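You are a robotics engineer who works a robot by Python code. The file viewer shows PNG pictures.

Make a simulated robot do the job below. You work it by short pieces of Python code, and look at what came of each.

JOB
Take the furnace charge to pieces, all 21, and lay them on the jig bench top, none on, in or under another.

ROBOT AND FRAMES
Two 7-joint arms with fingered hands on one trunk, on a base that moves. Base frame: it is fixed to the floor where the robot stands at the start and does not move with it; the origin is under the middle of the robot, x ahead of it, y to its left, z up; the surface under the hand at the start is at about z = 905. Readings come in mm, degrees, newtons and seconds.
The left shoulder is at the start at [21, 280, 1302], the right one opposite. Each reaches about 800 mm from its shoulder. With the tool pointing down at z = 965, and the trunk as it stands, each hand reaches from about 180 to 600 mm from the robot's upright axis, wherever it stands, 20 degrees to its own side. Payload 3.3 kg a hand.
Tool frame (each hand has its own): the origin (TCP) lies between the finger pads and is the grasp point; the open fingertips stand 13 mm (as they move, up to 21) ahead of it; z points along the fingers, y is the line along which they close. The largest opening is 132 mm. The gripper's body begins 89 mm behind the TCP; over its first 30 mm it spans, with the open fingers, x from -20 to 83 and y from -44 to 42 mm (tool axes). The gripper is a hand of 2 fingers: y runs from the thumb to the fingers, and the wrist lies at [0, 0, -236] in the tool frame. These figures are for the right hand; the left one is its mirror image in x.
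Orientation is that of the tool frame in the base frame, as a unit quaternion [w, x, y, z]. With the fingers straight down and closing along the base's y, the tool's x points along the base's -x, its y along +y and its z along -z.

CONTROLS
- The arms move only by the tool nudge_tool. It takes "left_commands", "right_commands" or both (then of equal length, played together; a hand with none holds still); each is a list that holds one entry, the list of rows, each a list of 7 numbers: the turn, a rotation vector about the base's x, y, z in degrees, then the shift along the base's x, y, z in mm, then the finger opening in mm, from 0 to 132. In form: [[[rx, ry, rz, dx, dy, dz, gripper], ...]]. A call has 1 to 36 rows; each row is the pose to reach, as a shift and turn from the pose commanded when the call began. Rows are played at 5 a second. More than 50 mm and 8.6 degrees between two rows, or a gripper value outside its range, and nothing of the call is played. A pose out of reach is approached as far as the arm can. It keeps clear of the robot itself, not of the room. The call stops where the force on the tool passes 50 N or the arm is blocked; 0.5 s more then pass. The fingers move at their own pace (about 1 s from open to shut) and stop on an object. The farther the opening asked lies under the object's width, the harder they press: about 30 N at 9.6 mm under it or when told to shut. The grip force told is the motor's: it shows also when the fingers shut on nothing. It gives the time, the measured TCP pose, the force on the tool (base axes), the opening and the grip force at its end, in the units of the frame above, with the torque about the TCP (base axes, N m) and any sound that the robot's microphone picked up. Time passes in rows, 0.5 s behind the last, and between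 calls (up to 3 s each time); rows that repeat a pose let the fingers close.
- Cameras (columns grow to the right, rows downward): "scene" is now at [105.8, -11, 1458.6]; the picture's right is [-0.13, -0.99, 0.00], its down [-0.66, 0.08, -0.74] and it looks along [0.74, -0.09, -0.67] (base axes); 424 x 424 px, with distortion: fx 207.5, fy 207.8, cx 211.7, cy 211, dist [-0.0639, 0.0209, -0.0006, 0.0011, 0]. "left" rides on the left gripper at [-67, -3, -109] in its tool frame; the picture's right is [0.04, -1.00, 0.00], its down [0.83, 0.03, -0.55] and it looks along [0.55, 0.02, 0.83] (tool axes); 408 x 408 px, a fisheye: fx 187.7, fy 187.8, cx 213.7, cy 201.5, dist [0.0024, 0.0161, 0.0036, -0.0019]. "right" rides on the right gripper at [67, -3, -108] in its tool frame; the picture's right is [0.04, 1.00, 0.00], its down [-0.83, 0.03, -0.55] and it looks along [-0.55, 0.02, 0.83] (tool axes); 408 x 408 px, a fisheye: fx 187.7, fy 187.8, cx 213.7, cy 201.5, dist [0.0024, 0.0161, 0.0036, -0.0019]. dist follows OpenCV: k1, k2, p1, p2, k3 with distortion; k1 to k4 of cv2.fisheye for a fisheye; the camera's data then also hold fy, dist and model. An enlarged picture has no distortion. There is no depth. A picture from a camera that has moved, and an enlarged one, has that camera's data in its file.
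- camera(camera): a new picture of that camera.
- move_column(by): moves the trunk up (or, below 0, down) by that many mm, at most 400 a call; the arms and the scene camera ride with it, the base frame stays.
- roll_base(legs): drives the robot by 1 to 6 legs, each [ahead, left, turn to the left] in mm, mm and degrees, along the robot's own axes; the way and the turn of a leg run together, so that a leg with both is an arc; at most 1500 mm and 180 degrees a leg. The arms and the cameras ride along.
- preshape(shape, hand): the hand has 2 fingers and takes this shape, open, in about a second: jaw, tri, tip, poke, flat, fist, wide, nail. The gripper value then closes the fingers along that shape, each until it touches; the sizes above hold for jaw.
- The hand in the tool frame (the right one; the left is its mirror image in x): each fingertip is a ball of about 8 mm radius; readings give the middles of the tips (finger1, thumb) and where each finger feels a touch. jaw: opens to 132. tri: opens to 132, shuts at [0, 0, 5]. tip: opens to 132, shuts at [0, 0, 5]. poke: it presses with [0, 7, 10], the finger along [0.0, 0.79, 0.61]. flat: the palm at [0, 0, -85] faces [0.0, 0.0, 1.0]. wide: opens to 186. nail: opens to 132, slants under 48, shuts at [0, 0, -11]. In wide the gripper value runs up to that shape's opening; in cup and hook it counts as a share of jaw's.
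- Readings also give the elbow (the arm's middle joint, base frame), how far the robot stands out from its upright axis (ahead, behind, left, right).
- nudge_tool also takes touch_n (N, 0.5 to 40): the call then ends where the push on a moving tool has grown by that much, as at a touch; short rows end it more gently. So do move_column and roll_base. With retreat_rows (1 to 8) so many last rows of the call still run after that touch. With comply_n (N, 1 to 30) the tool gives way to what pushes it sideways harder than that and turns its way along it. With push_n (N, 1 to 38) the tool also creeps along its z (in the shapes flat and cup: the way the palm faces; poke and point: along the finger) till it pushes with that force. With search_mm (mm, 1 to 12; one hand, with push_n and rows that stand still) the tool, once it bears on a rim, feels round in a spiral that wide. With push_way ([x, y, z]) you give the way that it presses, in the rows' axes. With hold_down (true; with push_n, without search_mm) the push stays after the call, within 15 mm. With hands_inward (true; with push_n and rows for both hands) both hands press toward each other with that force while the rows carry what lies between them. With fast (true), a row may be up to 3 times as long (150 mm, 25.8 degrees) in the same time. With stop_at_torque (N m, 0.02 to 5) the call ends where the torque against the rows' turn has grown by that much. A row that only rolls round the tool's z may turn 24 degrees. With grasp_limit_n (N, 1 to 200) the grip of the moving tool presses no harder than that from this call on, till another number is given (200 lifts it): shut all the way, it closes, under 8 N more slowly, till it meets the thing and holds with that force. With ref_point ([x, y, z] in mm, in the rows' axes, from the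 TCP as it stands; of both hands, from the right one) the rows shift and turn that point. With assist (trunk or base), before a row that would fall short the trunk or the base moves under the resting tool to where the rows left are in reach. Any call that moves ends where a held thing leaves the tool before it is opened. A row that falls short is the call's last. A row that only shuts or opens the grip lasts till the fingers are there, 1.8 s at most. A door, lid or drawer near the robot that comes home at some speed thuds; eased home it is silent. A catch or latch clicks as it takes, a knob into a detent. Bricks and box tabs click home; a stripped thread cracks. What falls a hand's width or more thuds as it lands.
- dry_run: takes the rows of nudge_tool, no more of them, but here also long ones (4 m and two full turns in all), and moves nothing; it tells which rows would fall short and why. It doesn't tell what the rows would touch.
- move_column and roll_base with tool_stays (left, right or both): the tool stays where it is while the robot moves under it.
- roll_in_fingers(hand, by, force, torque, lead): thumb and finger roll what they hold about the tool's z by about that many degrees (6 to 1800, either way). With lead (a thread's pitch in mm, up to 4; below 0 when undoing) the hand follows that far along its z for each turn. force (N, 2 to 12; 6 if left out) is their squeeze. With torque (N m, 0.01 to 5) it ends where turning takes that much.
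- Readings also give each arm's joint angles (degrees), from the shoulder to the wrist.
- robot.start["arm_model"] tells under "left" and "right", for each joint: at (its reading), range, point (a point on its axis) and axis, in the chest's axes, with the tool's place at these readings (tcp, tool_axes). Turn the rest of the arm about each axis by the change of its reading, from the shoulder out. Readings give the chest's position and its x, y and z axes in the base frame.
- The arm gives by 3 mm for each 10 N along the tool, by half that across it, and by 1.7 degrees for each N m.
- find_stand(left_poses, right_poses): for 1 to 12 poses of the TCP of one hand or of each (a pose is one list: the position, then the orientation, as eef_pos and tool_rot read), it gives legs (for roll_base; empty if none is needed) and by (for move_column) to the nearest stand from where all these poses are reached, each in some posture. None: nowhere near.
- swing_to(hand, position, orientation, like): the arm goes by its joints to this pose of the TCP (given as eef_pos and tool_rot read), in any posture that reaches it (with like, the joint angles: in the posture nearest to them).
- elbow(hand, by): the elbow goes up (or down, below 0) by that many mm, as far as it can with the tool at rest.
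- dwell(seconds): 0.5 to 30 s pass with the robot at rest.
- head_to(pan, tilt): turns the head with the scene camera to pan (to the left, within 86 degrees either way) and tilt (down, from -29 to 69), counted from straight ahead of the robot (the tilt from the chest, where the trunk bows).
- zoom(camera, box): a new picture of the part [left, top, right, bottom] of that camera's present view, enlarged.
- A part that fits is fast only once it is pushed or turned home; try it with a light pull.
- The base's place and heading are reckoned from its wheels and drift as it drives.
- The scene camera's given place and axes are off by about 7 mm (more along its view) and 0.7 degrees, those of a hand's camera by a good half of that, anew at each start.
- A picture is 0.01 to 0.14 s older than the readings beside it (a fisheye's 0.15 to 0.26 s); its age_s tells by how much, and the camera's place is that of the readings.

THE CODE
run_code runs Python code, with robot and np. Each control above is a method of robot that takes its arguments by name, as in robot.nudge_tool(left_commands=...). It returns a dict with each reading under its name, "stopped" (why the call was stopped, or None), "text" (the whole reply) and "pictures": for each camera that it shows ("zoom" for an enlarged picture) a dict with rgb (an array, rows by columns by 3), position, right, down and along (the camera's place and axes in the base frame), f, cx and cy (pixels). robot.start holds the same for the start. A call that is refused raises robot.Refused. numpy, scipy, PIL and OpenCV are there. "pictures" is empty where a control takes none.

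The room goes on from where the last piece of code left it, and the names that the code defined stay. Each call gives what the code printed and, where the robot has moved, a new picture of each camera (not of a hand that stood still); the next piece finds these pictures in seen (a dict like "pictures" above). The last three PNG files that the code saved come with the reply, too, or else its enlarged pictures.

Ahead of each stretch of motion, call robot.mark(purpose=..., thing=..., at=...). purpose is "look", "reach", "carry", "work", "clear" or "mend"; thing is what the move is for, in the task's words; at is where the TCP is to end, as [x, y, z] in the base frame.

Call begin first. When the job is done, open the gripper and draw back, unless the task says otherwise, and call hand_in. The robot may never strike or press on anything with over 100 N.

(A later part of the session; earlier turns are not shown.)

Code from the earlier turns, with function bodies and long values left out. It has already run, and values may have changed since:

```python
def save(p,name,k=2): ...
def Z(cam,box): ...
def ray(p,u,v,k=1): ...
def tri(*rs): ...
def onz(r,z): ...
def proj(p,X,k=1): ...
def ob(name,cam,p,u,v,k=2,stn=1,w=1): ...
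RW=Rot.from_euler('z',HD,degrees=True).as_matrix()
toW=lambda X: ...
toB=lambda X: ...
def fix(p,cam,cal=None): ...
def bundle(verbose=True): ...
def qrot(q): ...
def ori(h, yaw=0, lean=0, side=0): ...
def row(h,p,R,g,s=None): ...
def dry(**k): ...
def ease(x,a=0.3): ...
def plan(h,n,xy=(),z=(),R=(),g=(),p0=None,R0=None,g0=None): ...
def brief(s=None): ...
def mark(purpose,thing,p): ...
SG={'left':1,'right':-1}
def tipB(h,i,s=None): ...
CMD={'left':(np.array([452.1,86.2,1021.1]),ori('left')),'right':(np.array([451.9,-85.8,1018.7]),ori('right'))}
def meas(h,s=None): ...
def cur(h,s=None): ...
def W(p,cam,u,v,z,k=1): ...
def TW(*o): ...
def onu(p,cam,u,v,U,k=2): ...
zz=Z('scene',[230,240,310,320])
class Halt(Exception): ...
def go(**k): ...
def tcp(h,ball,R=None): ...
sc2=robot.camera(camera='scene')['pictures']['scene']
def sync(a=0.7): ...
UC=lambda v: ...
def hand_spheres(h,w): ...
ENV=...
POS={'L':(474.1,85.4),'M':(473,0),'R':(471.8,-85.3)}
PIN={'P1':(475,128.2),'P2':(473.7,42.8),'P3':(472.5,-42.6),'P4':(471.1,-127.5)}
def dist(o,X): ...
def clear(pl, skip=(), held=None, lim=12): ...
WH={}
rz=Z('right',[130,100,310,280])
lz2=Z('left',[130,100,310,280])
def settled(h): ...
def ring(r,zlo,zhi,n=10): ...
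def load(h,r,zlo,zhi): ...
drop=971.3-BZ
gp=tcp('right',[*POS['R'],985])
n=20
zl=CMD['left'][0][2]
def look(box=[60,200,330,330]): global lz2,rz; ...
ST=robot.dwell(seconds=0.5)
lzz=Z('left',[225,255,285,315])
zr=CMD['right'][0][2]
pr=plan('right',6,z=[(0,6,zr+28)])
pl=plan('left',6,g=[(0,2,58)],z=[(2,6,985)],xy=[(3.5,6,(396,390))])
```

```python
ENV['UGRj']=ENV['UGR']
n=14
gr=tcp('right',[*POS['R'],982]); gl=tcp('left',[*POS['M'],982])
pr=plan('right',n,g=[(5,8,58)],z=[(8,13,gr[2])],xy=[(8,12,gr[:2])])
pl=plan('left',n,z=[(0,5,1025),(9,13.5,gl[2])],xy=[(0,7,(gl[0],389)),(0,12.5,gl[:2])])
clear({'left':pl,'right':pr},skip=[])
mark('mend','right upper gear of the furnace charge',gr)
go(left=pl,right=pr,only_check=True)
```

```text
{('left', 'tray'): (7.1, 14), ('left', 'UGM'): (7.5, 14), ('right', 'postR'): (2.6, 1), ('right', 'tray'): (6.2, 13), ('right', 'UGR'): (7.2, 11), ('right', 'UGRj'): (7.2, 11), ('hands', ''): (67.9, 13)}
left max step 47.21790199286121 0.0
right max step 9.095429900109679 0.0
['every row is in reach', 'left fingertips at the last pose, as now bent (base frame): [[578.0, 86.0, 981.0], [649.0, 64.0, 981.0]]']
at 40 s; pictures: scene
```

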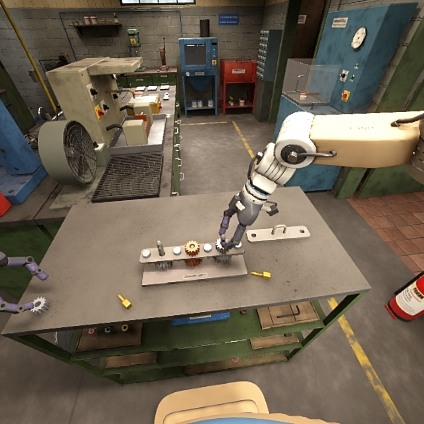

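```python
del ENV['UGRj']
gr=tcp('right',[*POS['R'],983]); gl=tcp('left',[*POS['M'],983])
pr=plan('right',n,g=[(5,8,58)],z=[(8,13,gr[2])],xy=[(8,12,gr[:2])])
pl=plan('left',n,z=[(0,5,1025),(9,13.5,gl[2])],xy=[(0,7,(gl[0],389)),(0,12.5,gl[:2])])
go(left=pl,right=pr)
print({h:settled(h) for h in SG})
look([150,205,260,290])
```

```text
t 44.1 stopped: None []
  left [471.7   2.8 984.8] z-axis [ 0.002 -0.422 -0.906] F [-0.2 -0.2  0.2] T [0.01 0.01 0.01] w 57.8 f 0.0 [[0.3, 36.4, 4.9], [-0.5, -37.7, 5.3]]
  right [471.7 -87.  987.8] z-axis [ 0.003  0.423 -0.906] F [-0.1 -0.3  0. ] T [-0.03 -0.02 -0.01] w 57.2 f 0.1 [[0.3, 35.7, 5.8], [0.0, -37.4, 4.9]]
   cmd-meas {'left': array([ 1.3, -0.8,  2.5]), 'right': array([ 0.1, -0.3, -0.5])}
{'left': array([473.3,   4. , 985.5]), 'right': array([471.8, -86.9, 988.6])}
at 44 s; pictures: scene, right, left, a.png, b.png
```

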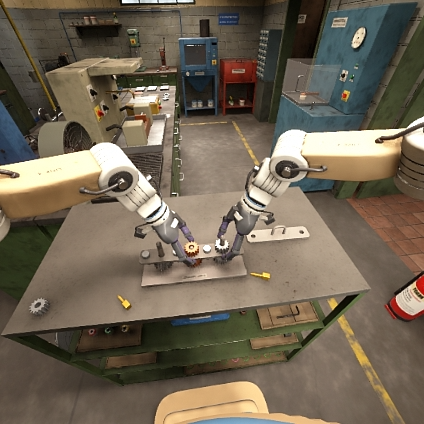

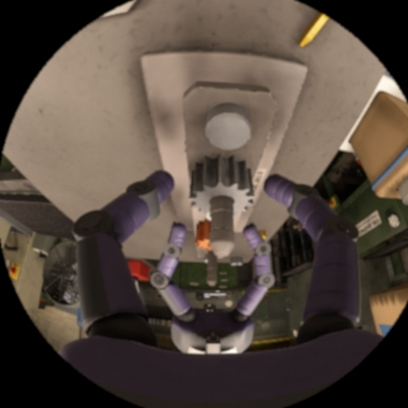

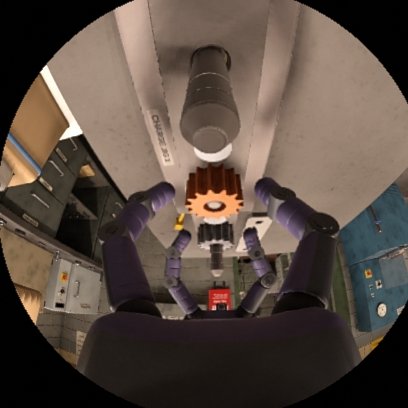

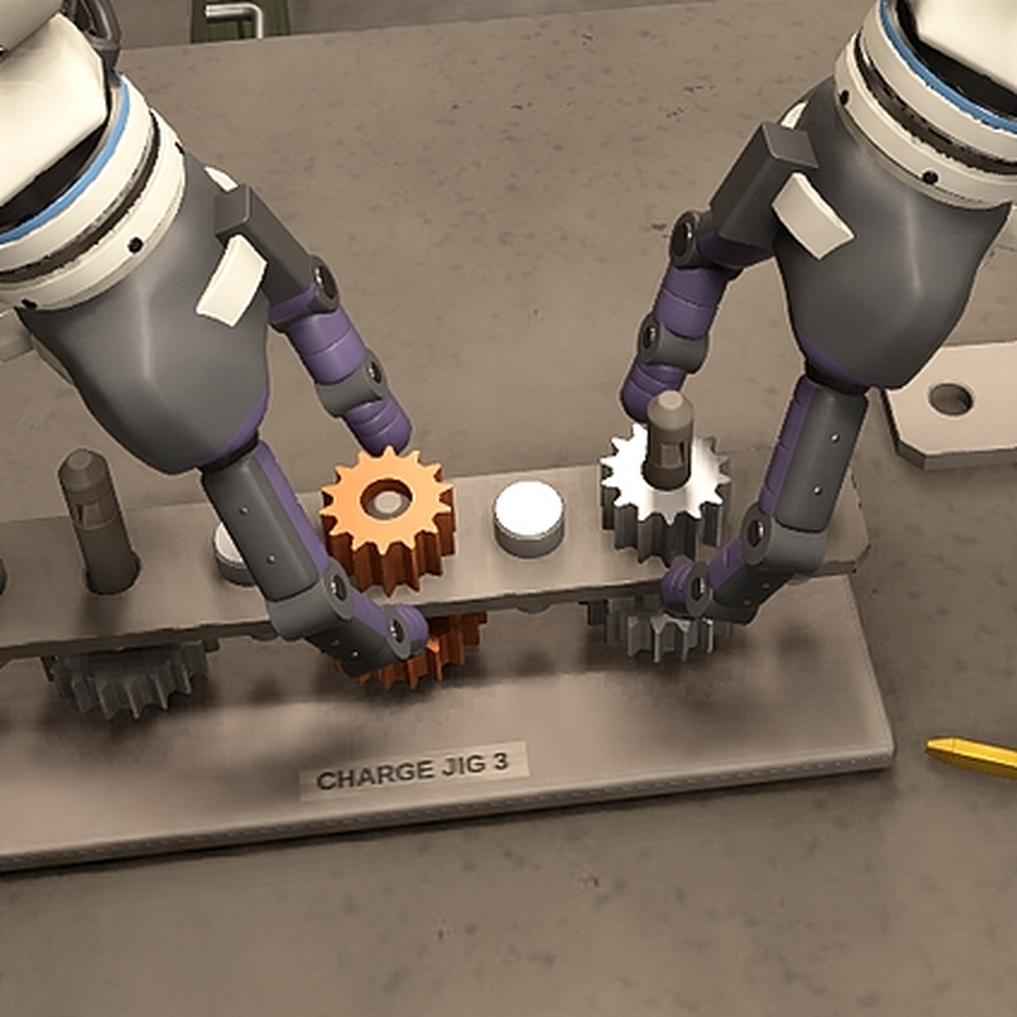

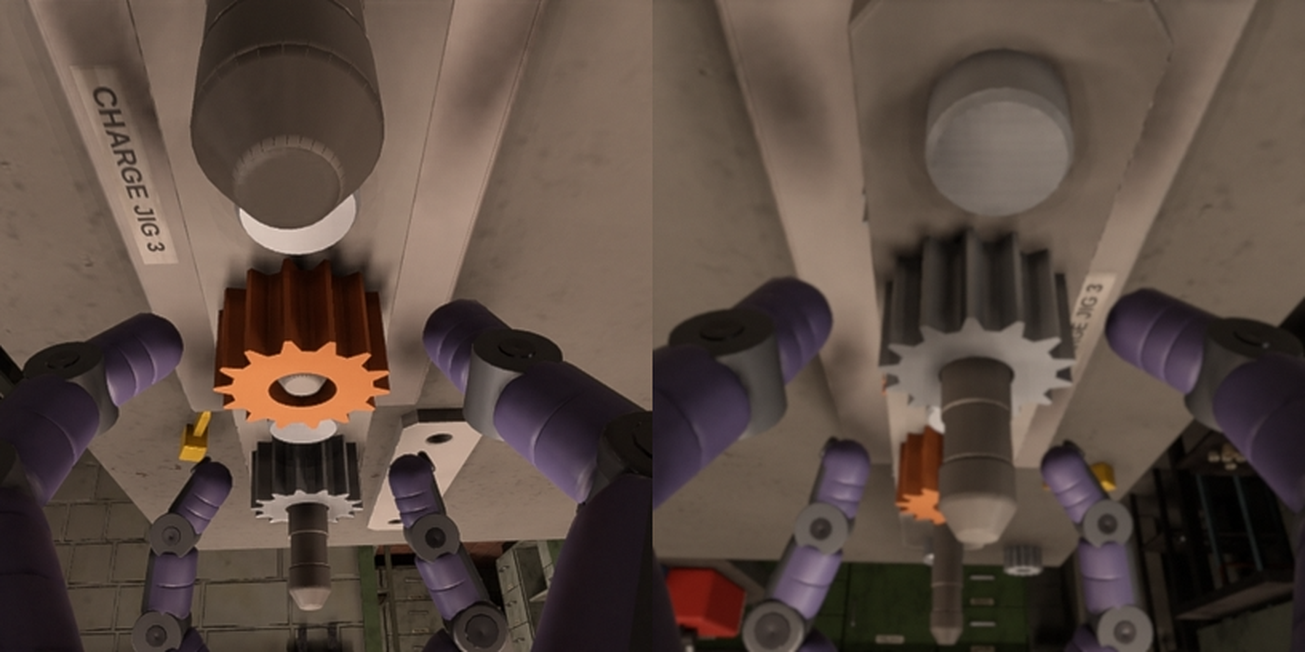

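```python
CMD['left']=(CMD['left'][0]+[-.4,1,-2],CMD['left'][1]);CMD['right']=(CMD['right'][0]+[0,0,.8],CMD['right'][1])
pr=plan('right',3,g=[(0,2,24)],xy=[(0,1,(470.8,-87.3))],z=[(0,1,987.3)])
pl=plan('left',3,g=[(0,2,24)],xy=[(0,1,(473,2))],z=[(0,1,986.5)])
mark('reach','upper gears of the furnace charge',pr[-1][0])
go(left=pl,right=pr,grasp_limit_n=14)
look([150,205,260,290])
```

```text
t 45.6 stopped: None []
  left [473.   -0.9 986.8] z-axis [ 0.001 -0.417 -0.909] F [0.8 2.3 1. ] T [-0.1   0.04 -0.06] w 30.1 f 13.8 [[0.1, 21.1, 4.7], [0.1, -20.0, 3.9]]
  right [ 470.7 -100.1  990.6] z-axis [ 0.01   0.425 -0.905] F [ -0.1 -30.8  21.3] T [-0.09 -0.08 -0.12] w 30.1 f 14.3 [[-0.1, 17.5, 1.4], [-0.4, -13.5, 0.0]]
   ['left_mean force: [0.43, 0.5, 2.3]', 'left_touch: [[0.2, 19.2, 2.7], [-1.2, -17.4, 3.6]]', 'right_mean force: [-4.84, -12.17, 12.7]']
   cmd-meas {'left': array([ 0. ,  2.9, -0.3]), 'right': array([ 0.1, 12.8, -3.3])}
at 46 s; pictures: scene, right, left, a.png, b.png
```

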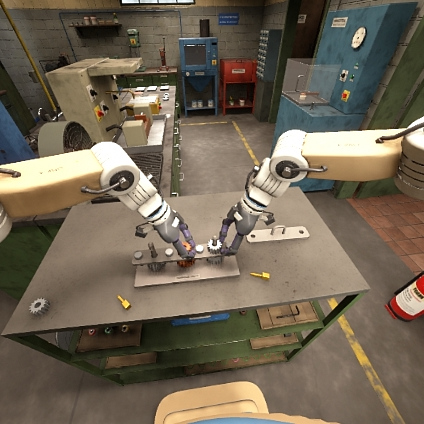

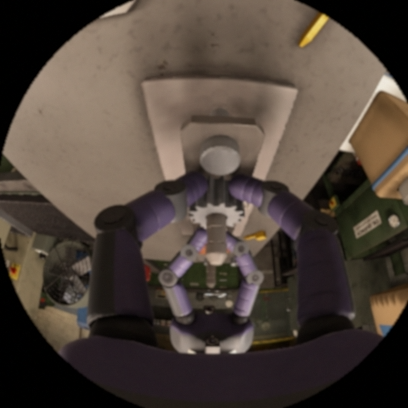

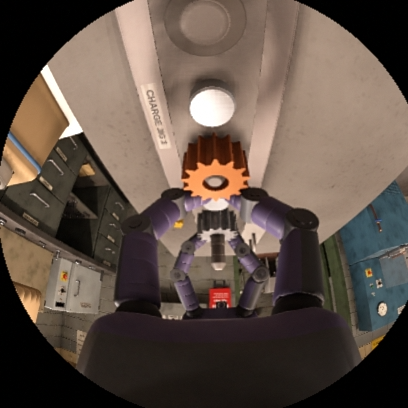

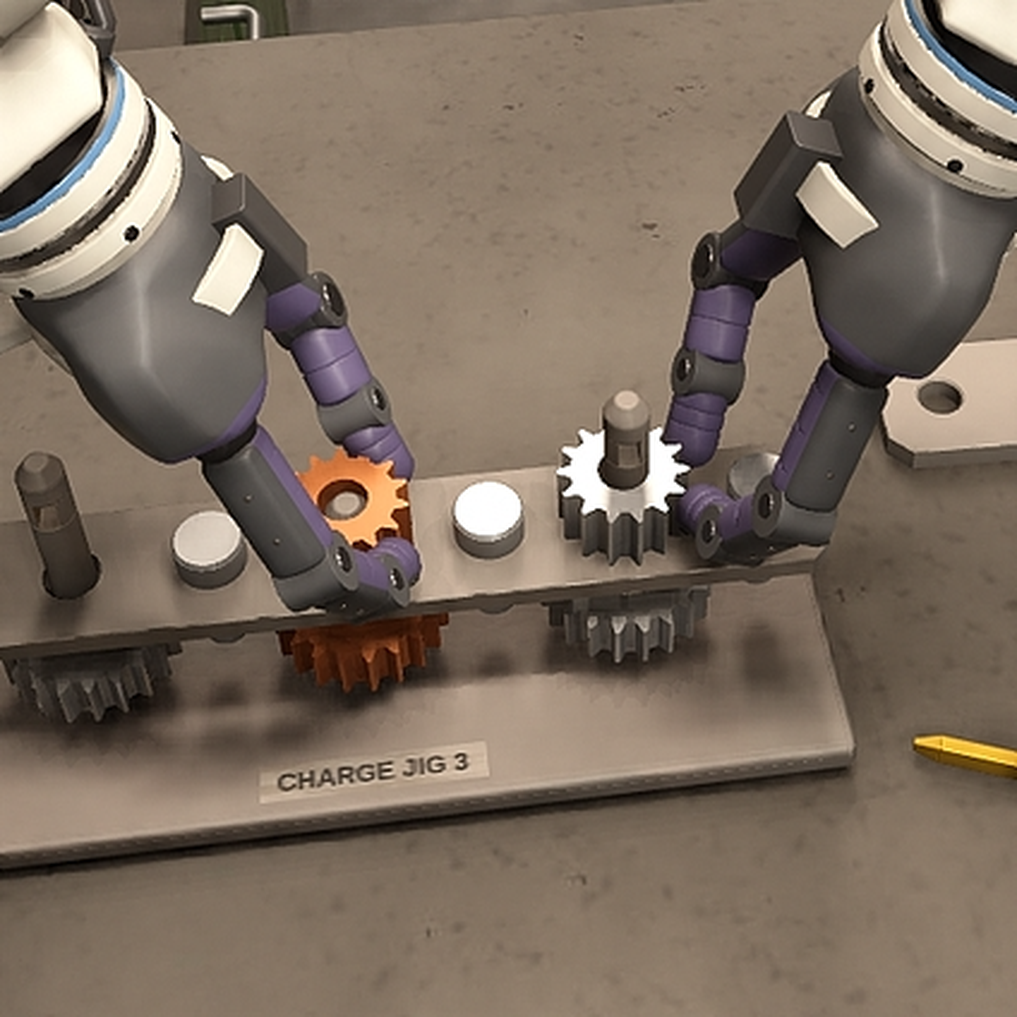

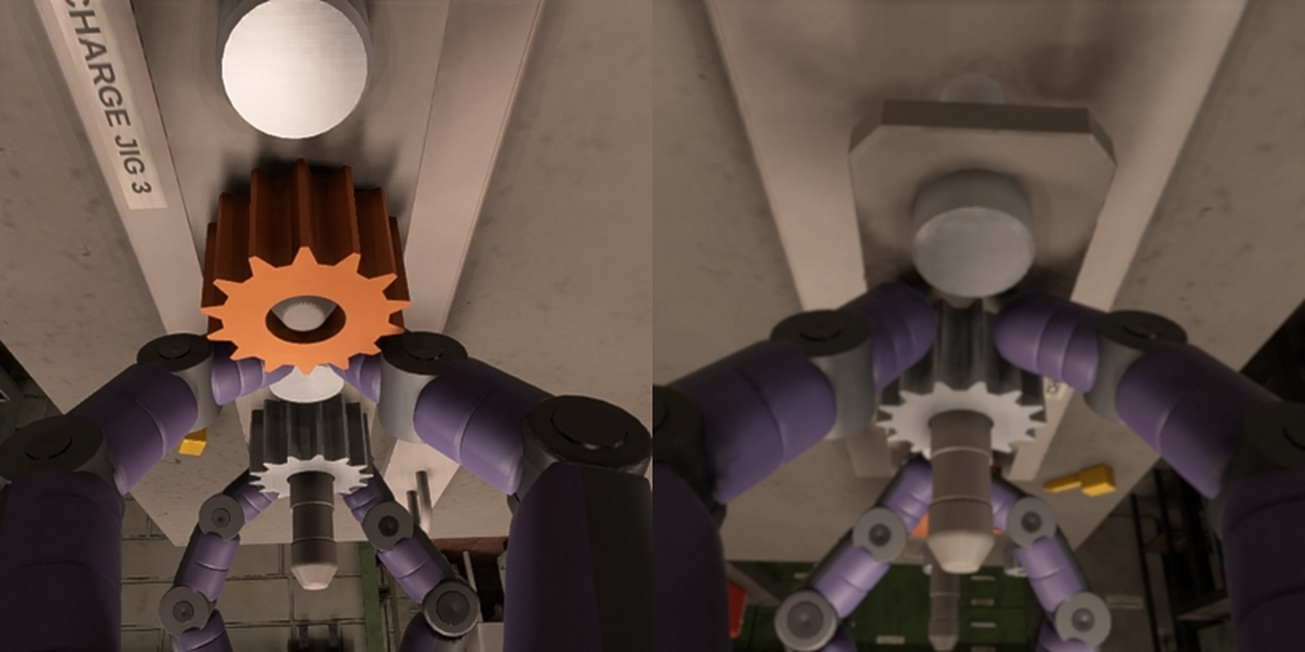

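```python
print(ST['text'])
print({h:settled(h) for h in SG})
s1=Z('scene',[195,220,250,275]);save(s1,'a.png',2)
l3=Z('left',[170,190,270,290]);save(l3,'b.png',2.4)
r3=Z('right',[165,135,275,275]);save(r3,'c.png',2.4)
```

```text
time: 45.6
left_eef_pos: [612.7, 74.6, 986.8]
left_tool_rot: [-0.171, -0.581, 0.785, -0.128]
left_wrist_force: [1.4, 2.0, 1.0]
left_mean force: [0.43, 0.5, 2.3]
left_ft_torque: [-0.08, 0.07, -0.06]
left_grip_width: 30.1
left_finger_force: 13.8
left_shape: jaw
left_fingertips: [[0.1, 21.1, 4.7], [0.1, -20.0, 3.9]]
left_touch: [[0.2, 19.2, 2.7], [-1.2, -17.4, 3.6]]
left_joint angles: [92.6, 3.2, -105.7, 60.6, -54.6, 21.3, -25.7]
left_elbow: [535.6, 376.8, 1308.3]
right_eef_pos: [581.9, -19.7, 990.6]
right_tool_rot: [0.177, -0.577, 0.787, 0.127]
right_wrist_force: [-9.0, -29.5, 21.3]
right_mean force: [-4.84, -12.17, 12.7]
right_ft_torque: [-0.11, -0.05, -0.12]
right_grip_width: 30.1
right_finger_force: 14.3
right_shape: jaw
right_fingertips: [[-0.1, 17.5, 1.4], [-0.4, -13.5, 0.0]]
right_joint angles: [98.1, 17.7, -114.3, 74.8, -47.3, 24.2, -24.2]
right_elbow: [350.9, -207.5, 1329.1]
left joints allow a turn about the tool's z of: [180.0, -220.0]
right joints allow a turn about the tool's z of: [220.0, -170.0]
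trunk travel left (down, up): [-579.0, 181.0]
robot x, y, heading: [160.1, 211.9, -16.9]
stands out: [536.0, 280.0, 336.0, 424.0]
chest position: [162.1, 205.0, 1301.6]
chest axes: [[0.9564, -0.2919, -0.0093], [0.2919, 0.9564, 0.004], [0.0077, -0.0066, 0.9999]]
head pan, tilt: [-7.3, 41.9]
{'left': array([472.8,  -0.3, 987.6]), 'right': array([471.4, -87.2, 988. ])}
at 46 s; pictures: a.png, b.png, c.png
```

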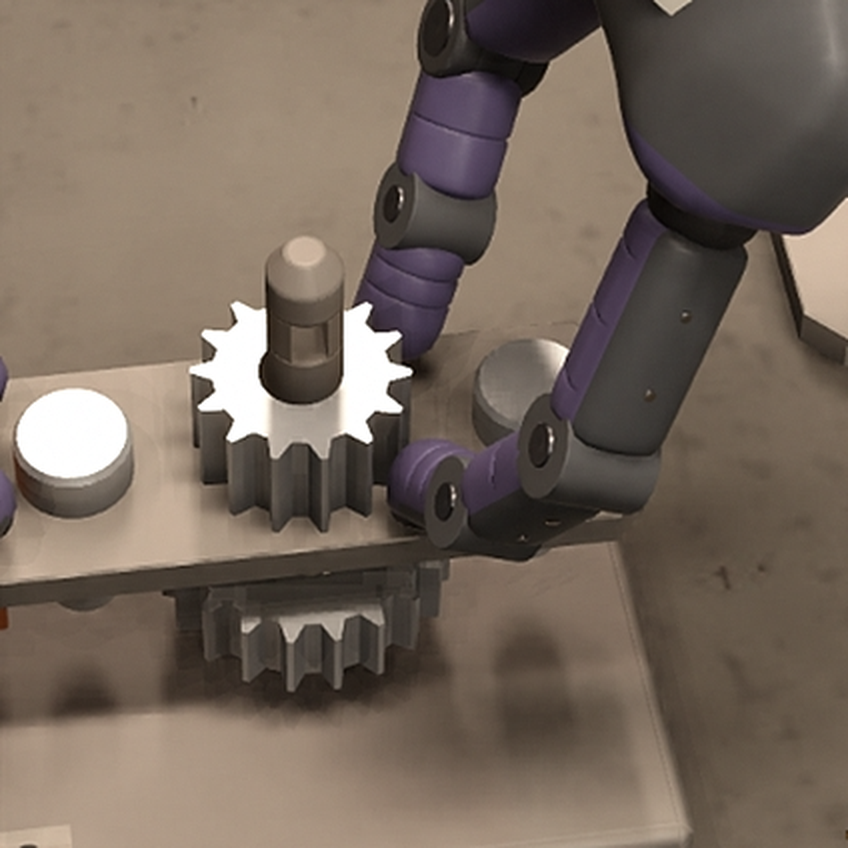

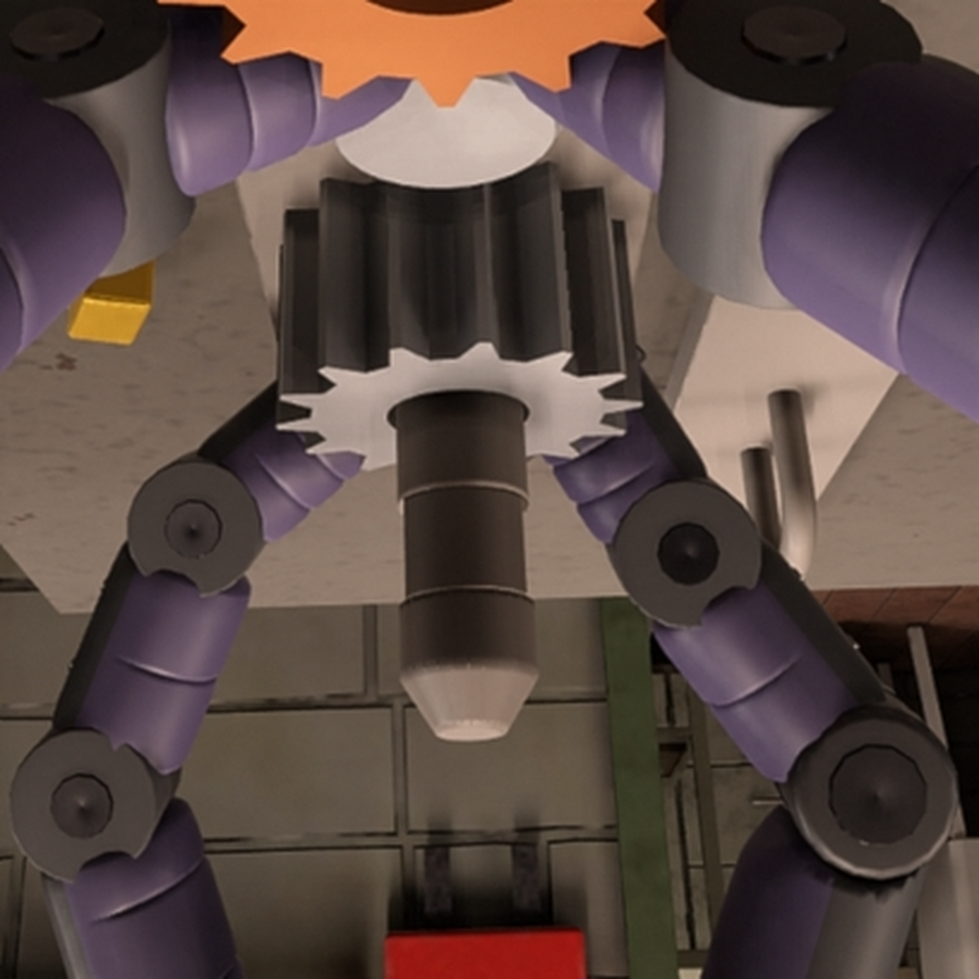

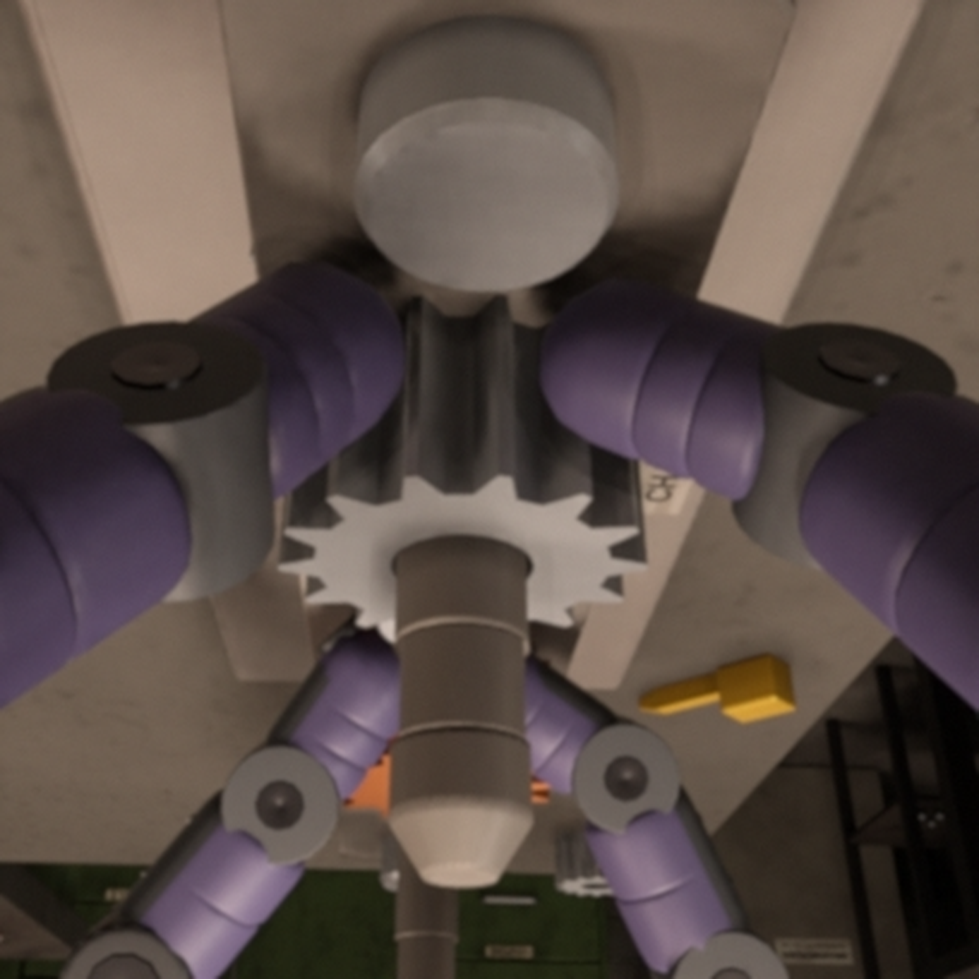

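```python
s2=Z('scene',[128,232,188,292]);save(s2,'a.png',2)
print('postR',W(s1,'scene',304,250,1025,2),TW((s1,'scene',304,250,2),(l3,'left',470,728,2.4),(r3,'right',457,868,2.4)))
print('gearR',W(s1,'scene',301,372,993.5,2),'P3',W(s1,'scene',72,432,982.6,2),'baseFR',W(s1,'scene',690,835,917.4,2))
print('ball r',[toW(tipB('right',i)) for i in(0,1)])
```

```text
postR [ 475.3  -65.3 1025. ] (array([ 473.6,  -64.7, 1026.5]), array([0.4, 0.9, 0.7]))
gearR [473.5 -64.1 993.5] P3 [474.4 -21.9 982.6] baseFR [ 415.5 -128.   917.4]
ball r [array([453.2, -99.2, 989.3]), array([484.2, -99.9, 990.8])]
at 46 s; pictures: a.png
```

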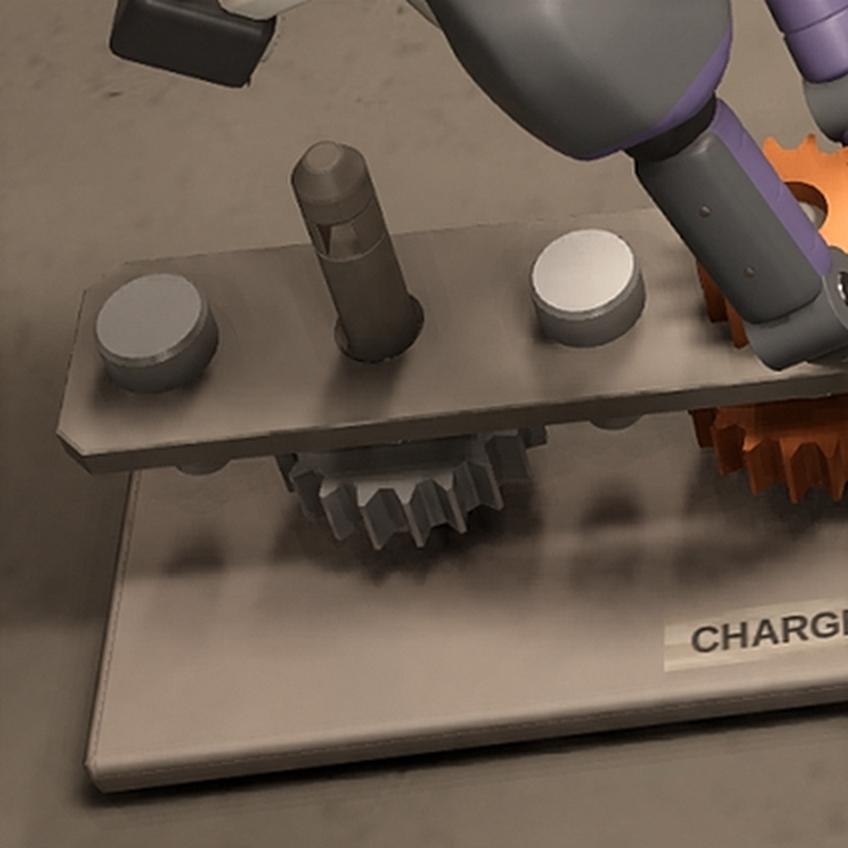

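```python
sc3=robot.camera(camera='scene')['pictures']['scene']
print(toW(sc3['position']),sc3['along'],toW(sc2['position']),sc2['along'],toW(s1['position']))
s3=Z('scene',[230,240,310,320]);save(s3,'a.png',2)
print('old tip',W(zz,'scene',213,344,913,2),'old spot',W(zz,'scene',597,436,905.3,2),W(zz,'scene',680,528,905.3,2),'old baseFR',W(zz,'scene',176,347,917.4,2))
print('postL',W(s2,'scene',325,156,1026.5,2),'P1',W(s2,'scene',152,314,982.6,2),'P2',W(s2,'scene',586,270,982.6,2),'baseFL',W(s2,'scene',88,768,917.6,2))
```

```text
[ 107.   -14.2 1458.4] [ 0.7 -0.3 -0.7] [ 107.2  -11.  1457. ] [ 0.7 -0.3 -0.7] [ 107.   -14.2 1458.4]
old tip [ 415.3 -158.6  913. ] old spot [ 377.7 -256.7  905.3] [ 349.7 -267.9  905.3] old baseFR [ 413.3 -147.1  917.4]
postL [ 475.4  105.3 1026.5] P1 [476.9 149.  982.6] P2 [475.2  63.1 982.6] baseFL [417.3 170.4 917.6]
at 46 s; pictures: a.png
```

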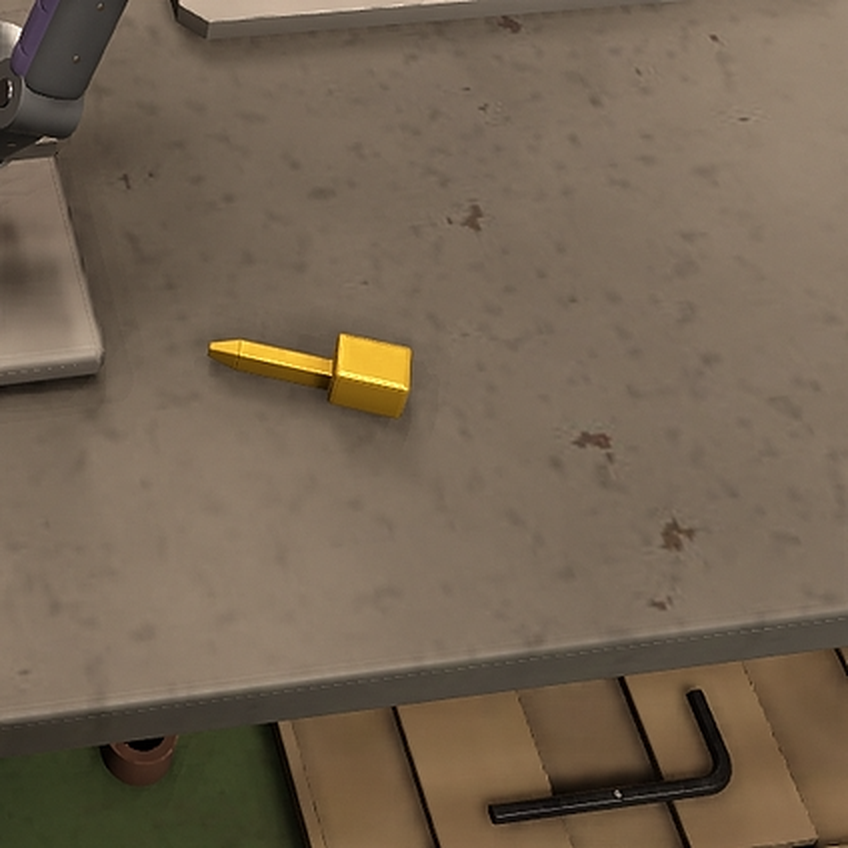

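```python
def shift_jig(d):
    d=np.array(d,float)
    for k in list(ENV):
        if k in JIGPARTS:
            o=ENV[k]
            ENV[k]=('b',np.array(o[1],float)+[d[0],d[1],0],o[2]) if o[0]=='b' else ('c',o[1]+d[0],o[2]+d[1],*o[3:])
    for D in (POS,PIN):
        for k in D: D[k]=(D[k][0]+d[0],D[k][1]+d[1])
JIGPARTS={'base','postL','postM','postR','tray','UGM','UGR','GL','GM','GR','SL','SM','SR','sL','sM','sR','P1','P2','P3','P4'}
shift_jig([1.4,20.4]);print(POS,PIN)
gr=tcp('right',[*POS['R'],984]); gl=tcp('left',[*POS['M'],984])
pr=plan('right',6,g=[(0,2,52)],z=[(2,5,gr[2])],xy=[(2,5,gr[:2])])
pl=plan('left',6,g=[(0,2,52)],z=[(2,5,gl[2])],xy=[(2,5,gl[:2])])
mark('mend','upper gears of the furnace charge',gr)
go(left=pl,right=pr)
look([150,205,260,290])
```

```text
{'L': (np.float64(475.5), np.float64(105.80000000000001)), 'M': (np.float64(474.4), np.float64(20.4)), 'R': (np.float64(473.2), np.float64(-64.9))} {'P1': (np.float64(476.4), np.float64(148.6)), 'P2': (np.float64(475.09999999999997), np.float64(63.199999999999996)), 'P3': (np.float64(473.9), np.float64(-22.200000000000003)), 'P4': (np.float64(472.5), np.float64(-107.1))}
t 49.8 stopped: None []
  left [474.7  22.5 989.7] z-axis [-0.    -0.422 -0.907] F [0.2 0.5 0.5] T [-0.02  0.02 -0.03] w 50.9 f 0.1 [[0.1, 33.6, 5.0], [-0.7, -33.7, 5.0]]
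  right [472.6 -67.2 988.5] z-axis [ 0.003  0.426 -0.905] F [-0.2 -0.2  0.1] T [0.01 0.01 0.  ] w 52.8 f 0.0 [[0.1, 34.6, 5.1], [-0.2, -34.9, 4.6]]
   cmd-meas {'left': array([-0.3, -0.1, -1.4]), 'right': array([ 0.6,  0.3, -0.2])}
at 50 s; pictures: scene, right, left, a.png, b.png
```

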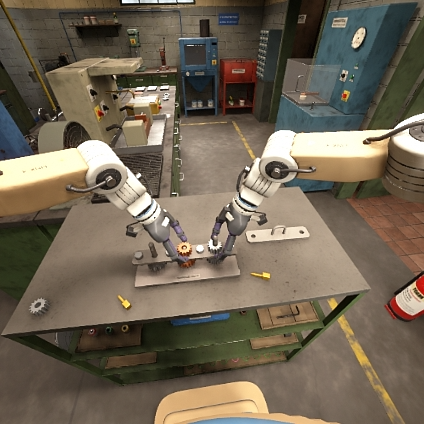

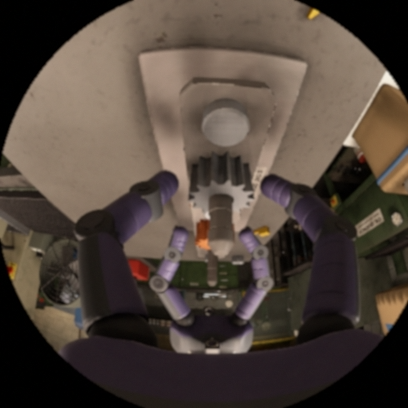

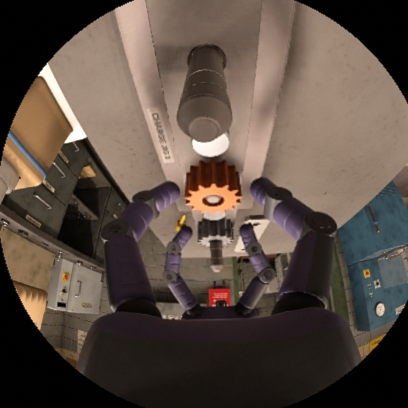

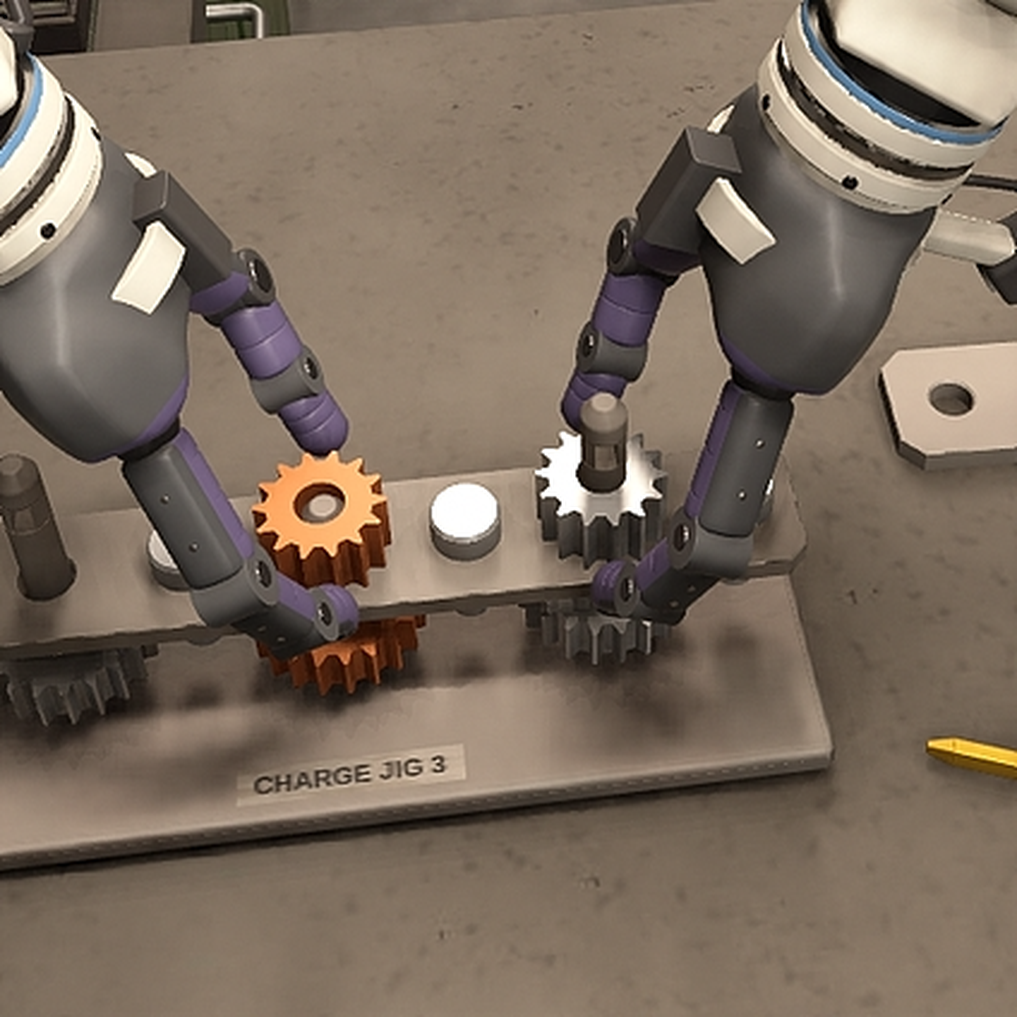

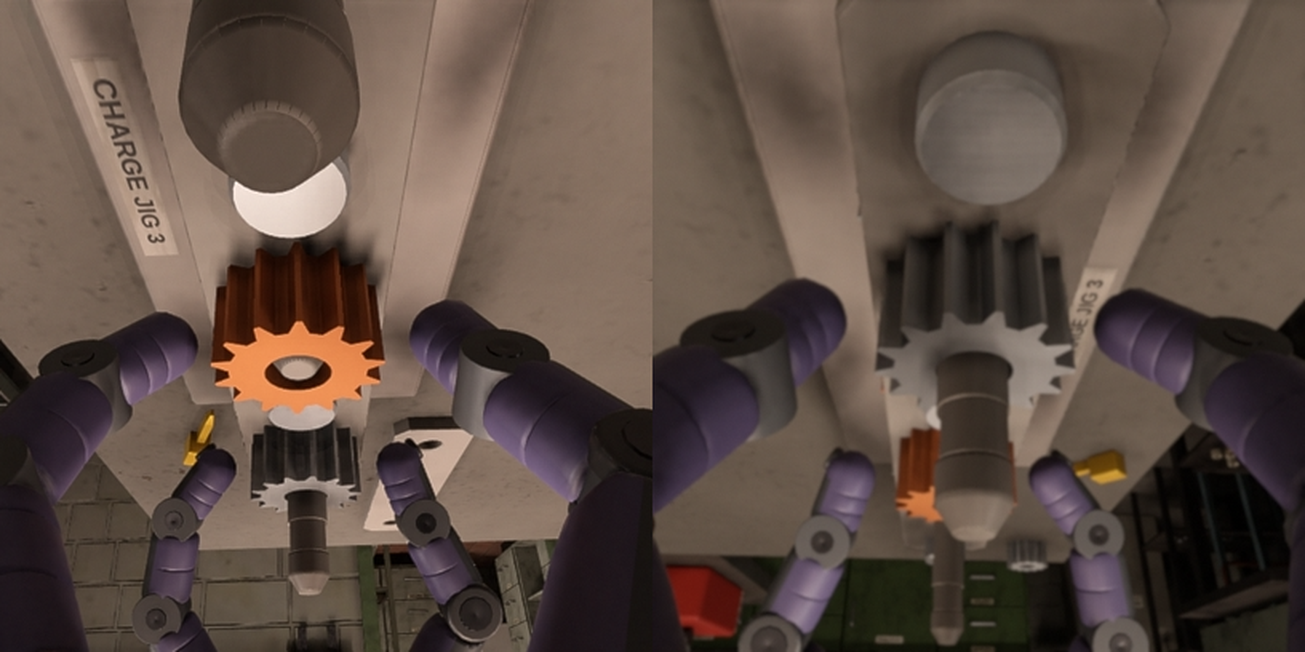

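```python
pr=plan('right',3,g=[(0,2,26)],xy=[(0,1,CMD['right'][0][:2]+[-.8,0.3])])
pl=plan('left',3,g=[(0,2,26)],xy=[(0,1,CMD['left'][0][:2]+[-.8,0])],z=[(0,1,CMD['left'][0][2]-1)])
mark('reach','upper gears of the furnace charge',pr[-1][0])
go(left=pl,right=pr,grasp_limit_n=6)
print({h:settled(h) for h in SG})
look([150,205,260,290])
```

```text
t 51.0 stopped: None []
  left [473.   21.7 989. ] z-axis [-0.001 -0.419 -0.908] F [-0.  -0.6  1.8] T [ 0.02 -0.02  0.  ] w 29.3 f 6.5 [[0.0, 20.1, 4.7], [0.6, -23.3, 3.8]]
  right [470.6 -66.5 990.5] z-axis [ 0.004  0.427 -0.904] F [-0.2 -4.1 10.7] T [ 0.06 -0.05  0.03] w 33.9 f 6.1 [[-0.5, 23.0, 3.8], [0.3, -24.7, 3.8]]
   ['left_mean force: [0.4, 0.44, 1.06]', 'left_touch: [[-0.1, 18.7, 4.2], [-0.3, -20.6, 3.9]]', 'right_mean force: [-0.88, -2.14, 5.42]']
   cmd-meas {'left': array([ 0.6,  0.6, -1.7]), 'right': array([ 1.8, -0.1, -2.2])}
{'left': array([474.2,  23.2, 988.9]), 'right': array([472.2, -69. , 990.3])}
at 51 s; pictures: scene, right, left, a.png, b.png
```

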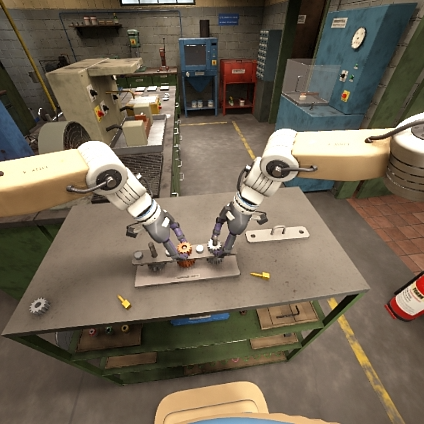

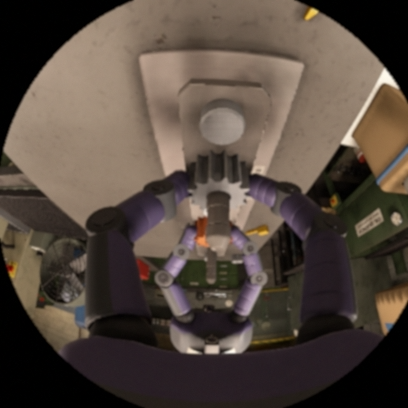

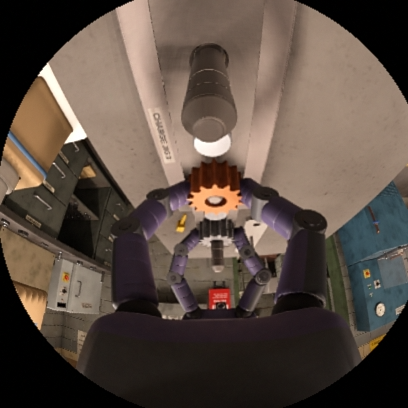

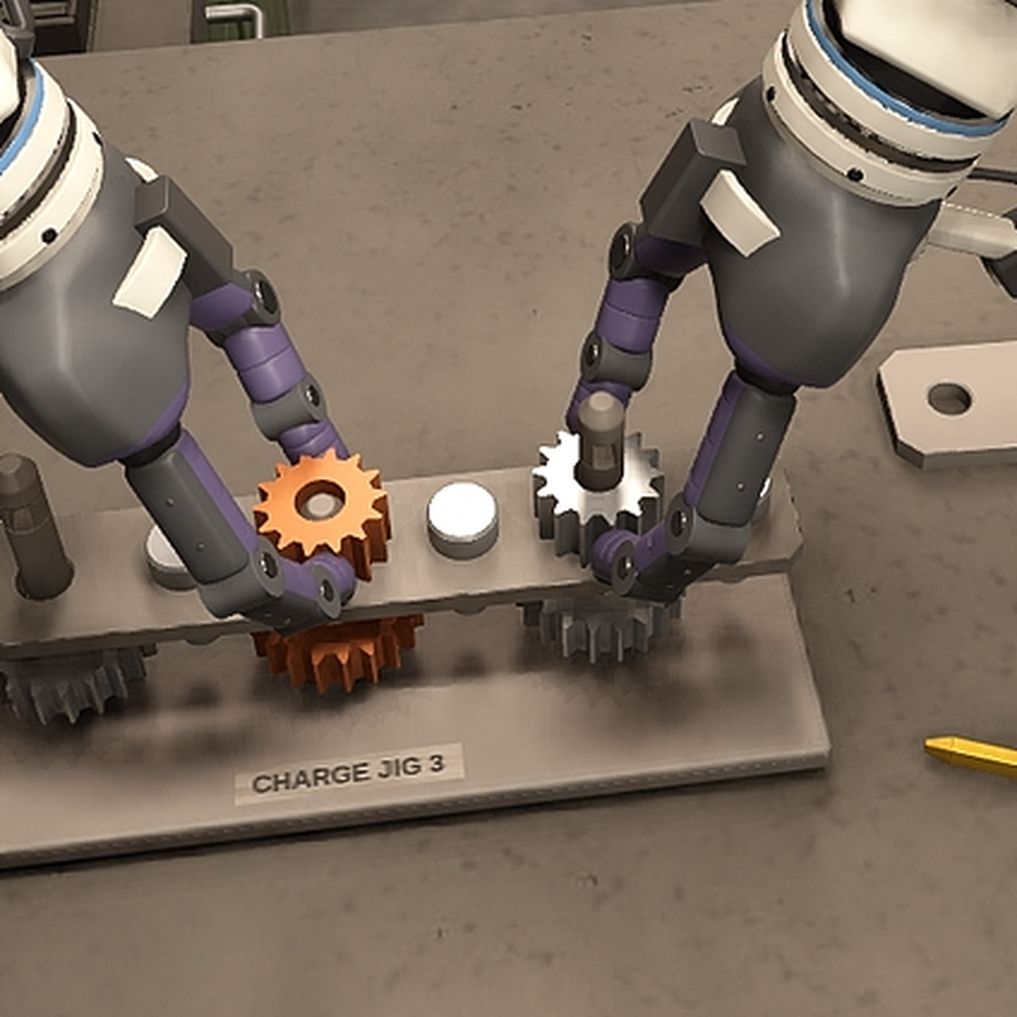

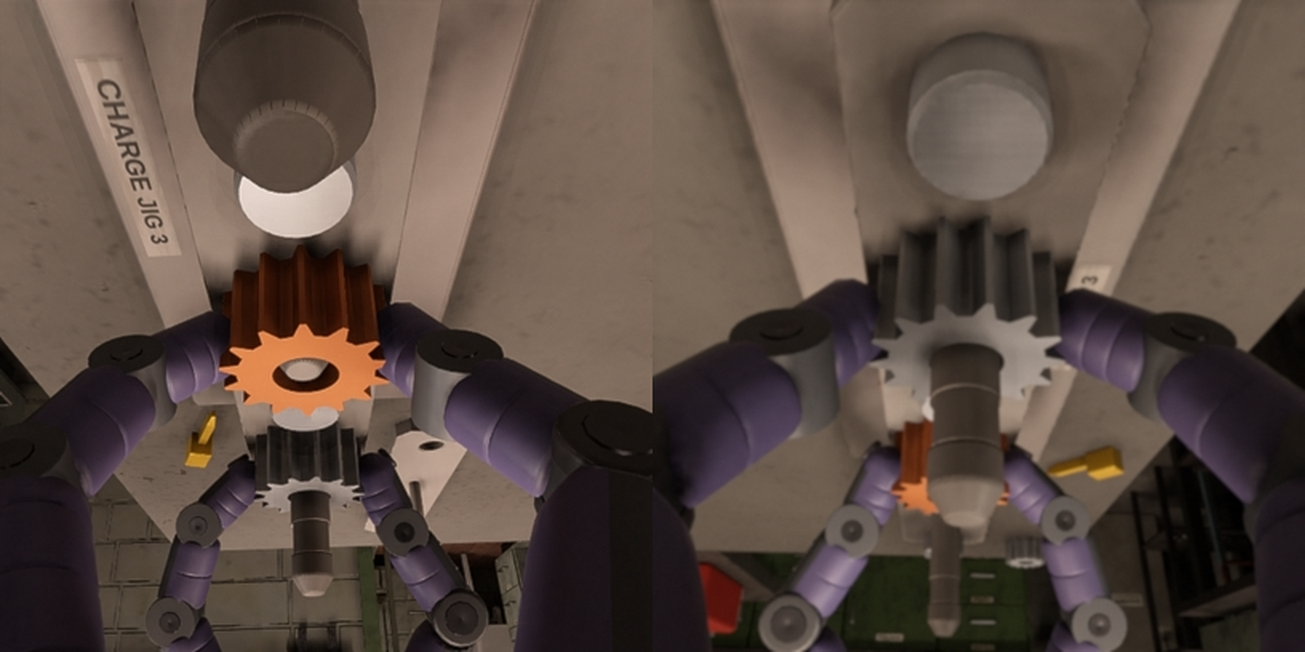

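```python
for i in range(2):
    ST=robot.dwell(seconds=0.5)
    print(ST['time'],meas('right')[0],np.array(ST['right_wrist_force'])@RW,np.array(ST['right_mean force'])@RW,ST['right_grip_width'],ST['right_finger_force'],ST['right_fingertips'],ST.get('right_touch'),'| L',np.array(ST['left_mean force'])@RW,ST['left_fingertips'],ST.get('left_touch'))
l3=Z('left',[175,205,255,285]);save(l3,'a.png',2.4)
r3=Z('right',[178,210,258,290]);save(r3,'b.png',2.4)
s1=Z('scene',[200,228,240,268]);save(s1,'c.png',2.2)
```

```text
51.7 [470.7 -68.2 989.2] [-0.8 -6.6 18.1] [ 0.2 -3.4 10.1] 33.8 6.3 [[0.4, 22.6, 3.7], [-0.6, -25.5, 5.0]] None | L [0.2 0.4 1.6] [[0.4, 21.1, 4.1], [0.6, -23.3, 3.8]] [[-0.6, 19.6, 3.8], [0.0, -20.6, 4.3]]
52.2 [471.2 -68.  989.2] [0.1 0.4 2.8] [ 0.  -3.   8.6] 35.4 6.1 [[-0.5, 23.5, 3.7], [-0.2, -24.2, 4.0]] [[0.6, 19.4, 4.6], [-0.3, -19.7, 3.9]] | L [0.2 0.5 1.9] [[0.4, 21.1, 4.1], [0.6, -23.3, 3.8]] [[0.1, 19.1, 4.0], [-0.7, -19.7, 4.6]]
at 52 s; pictures: scene, right, a.png, b.png, c.png
```

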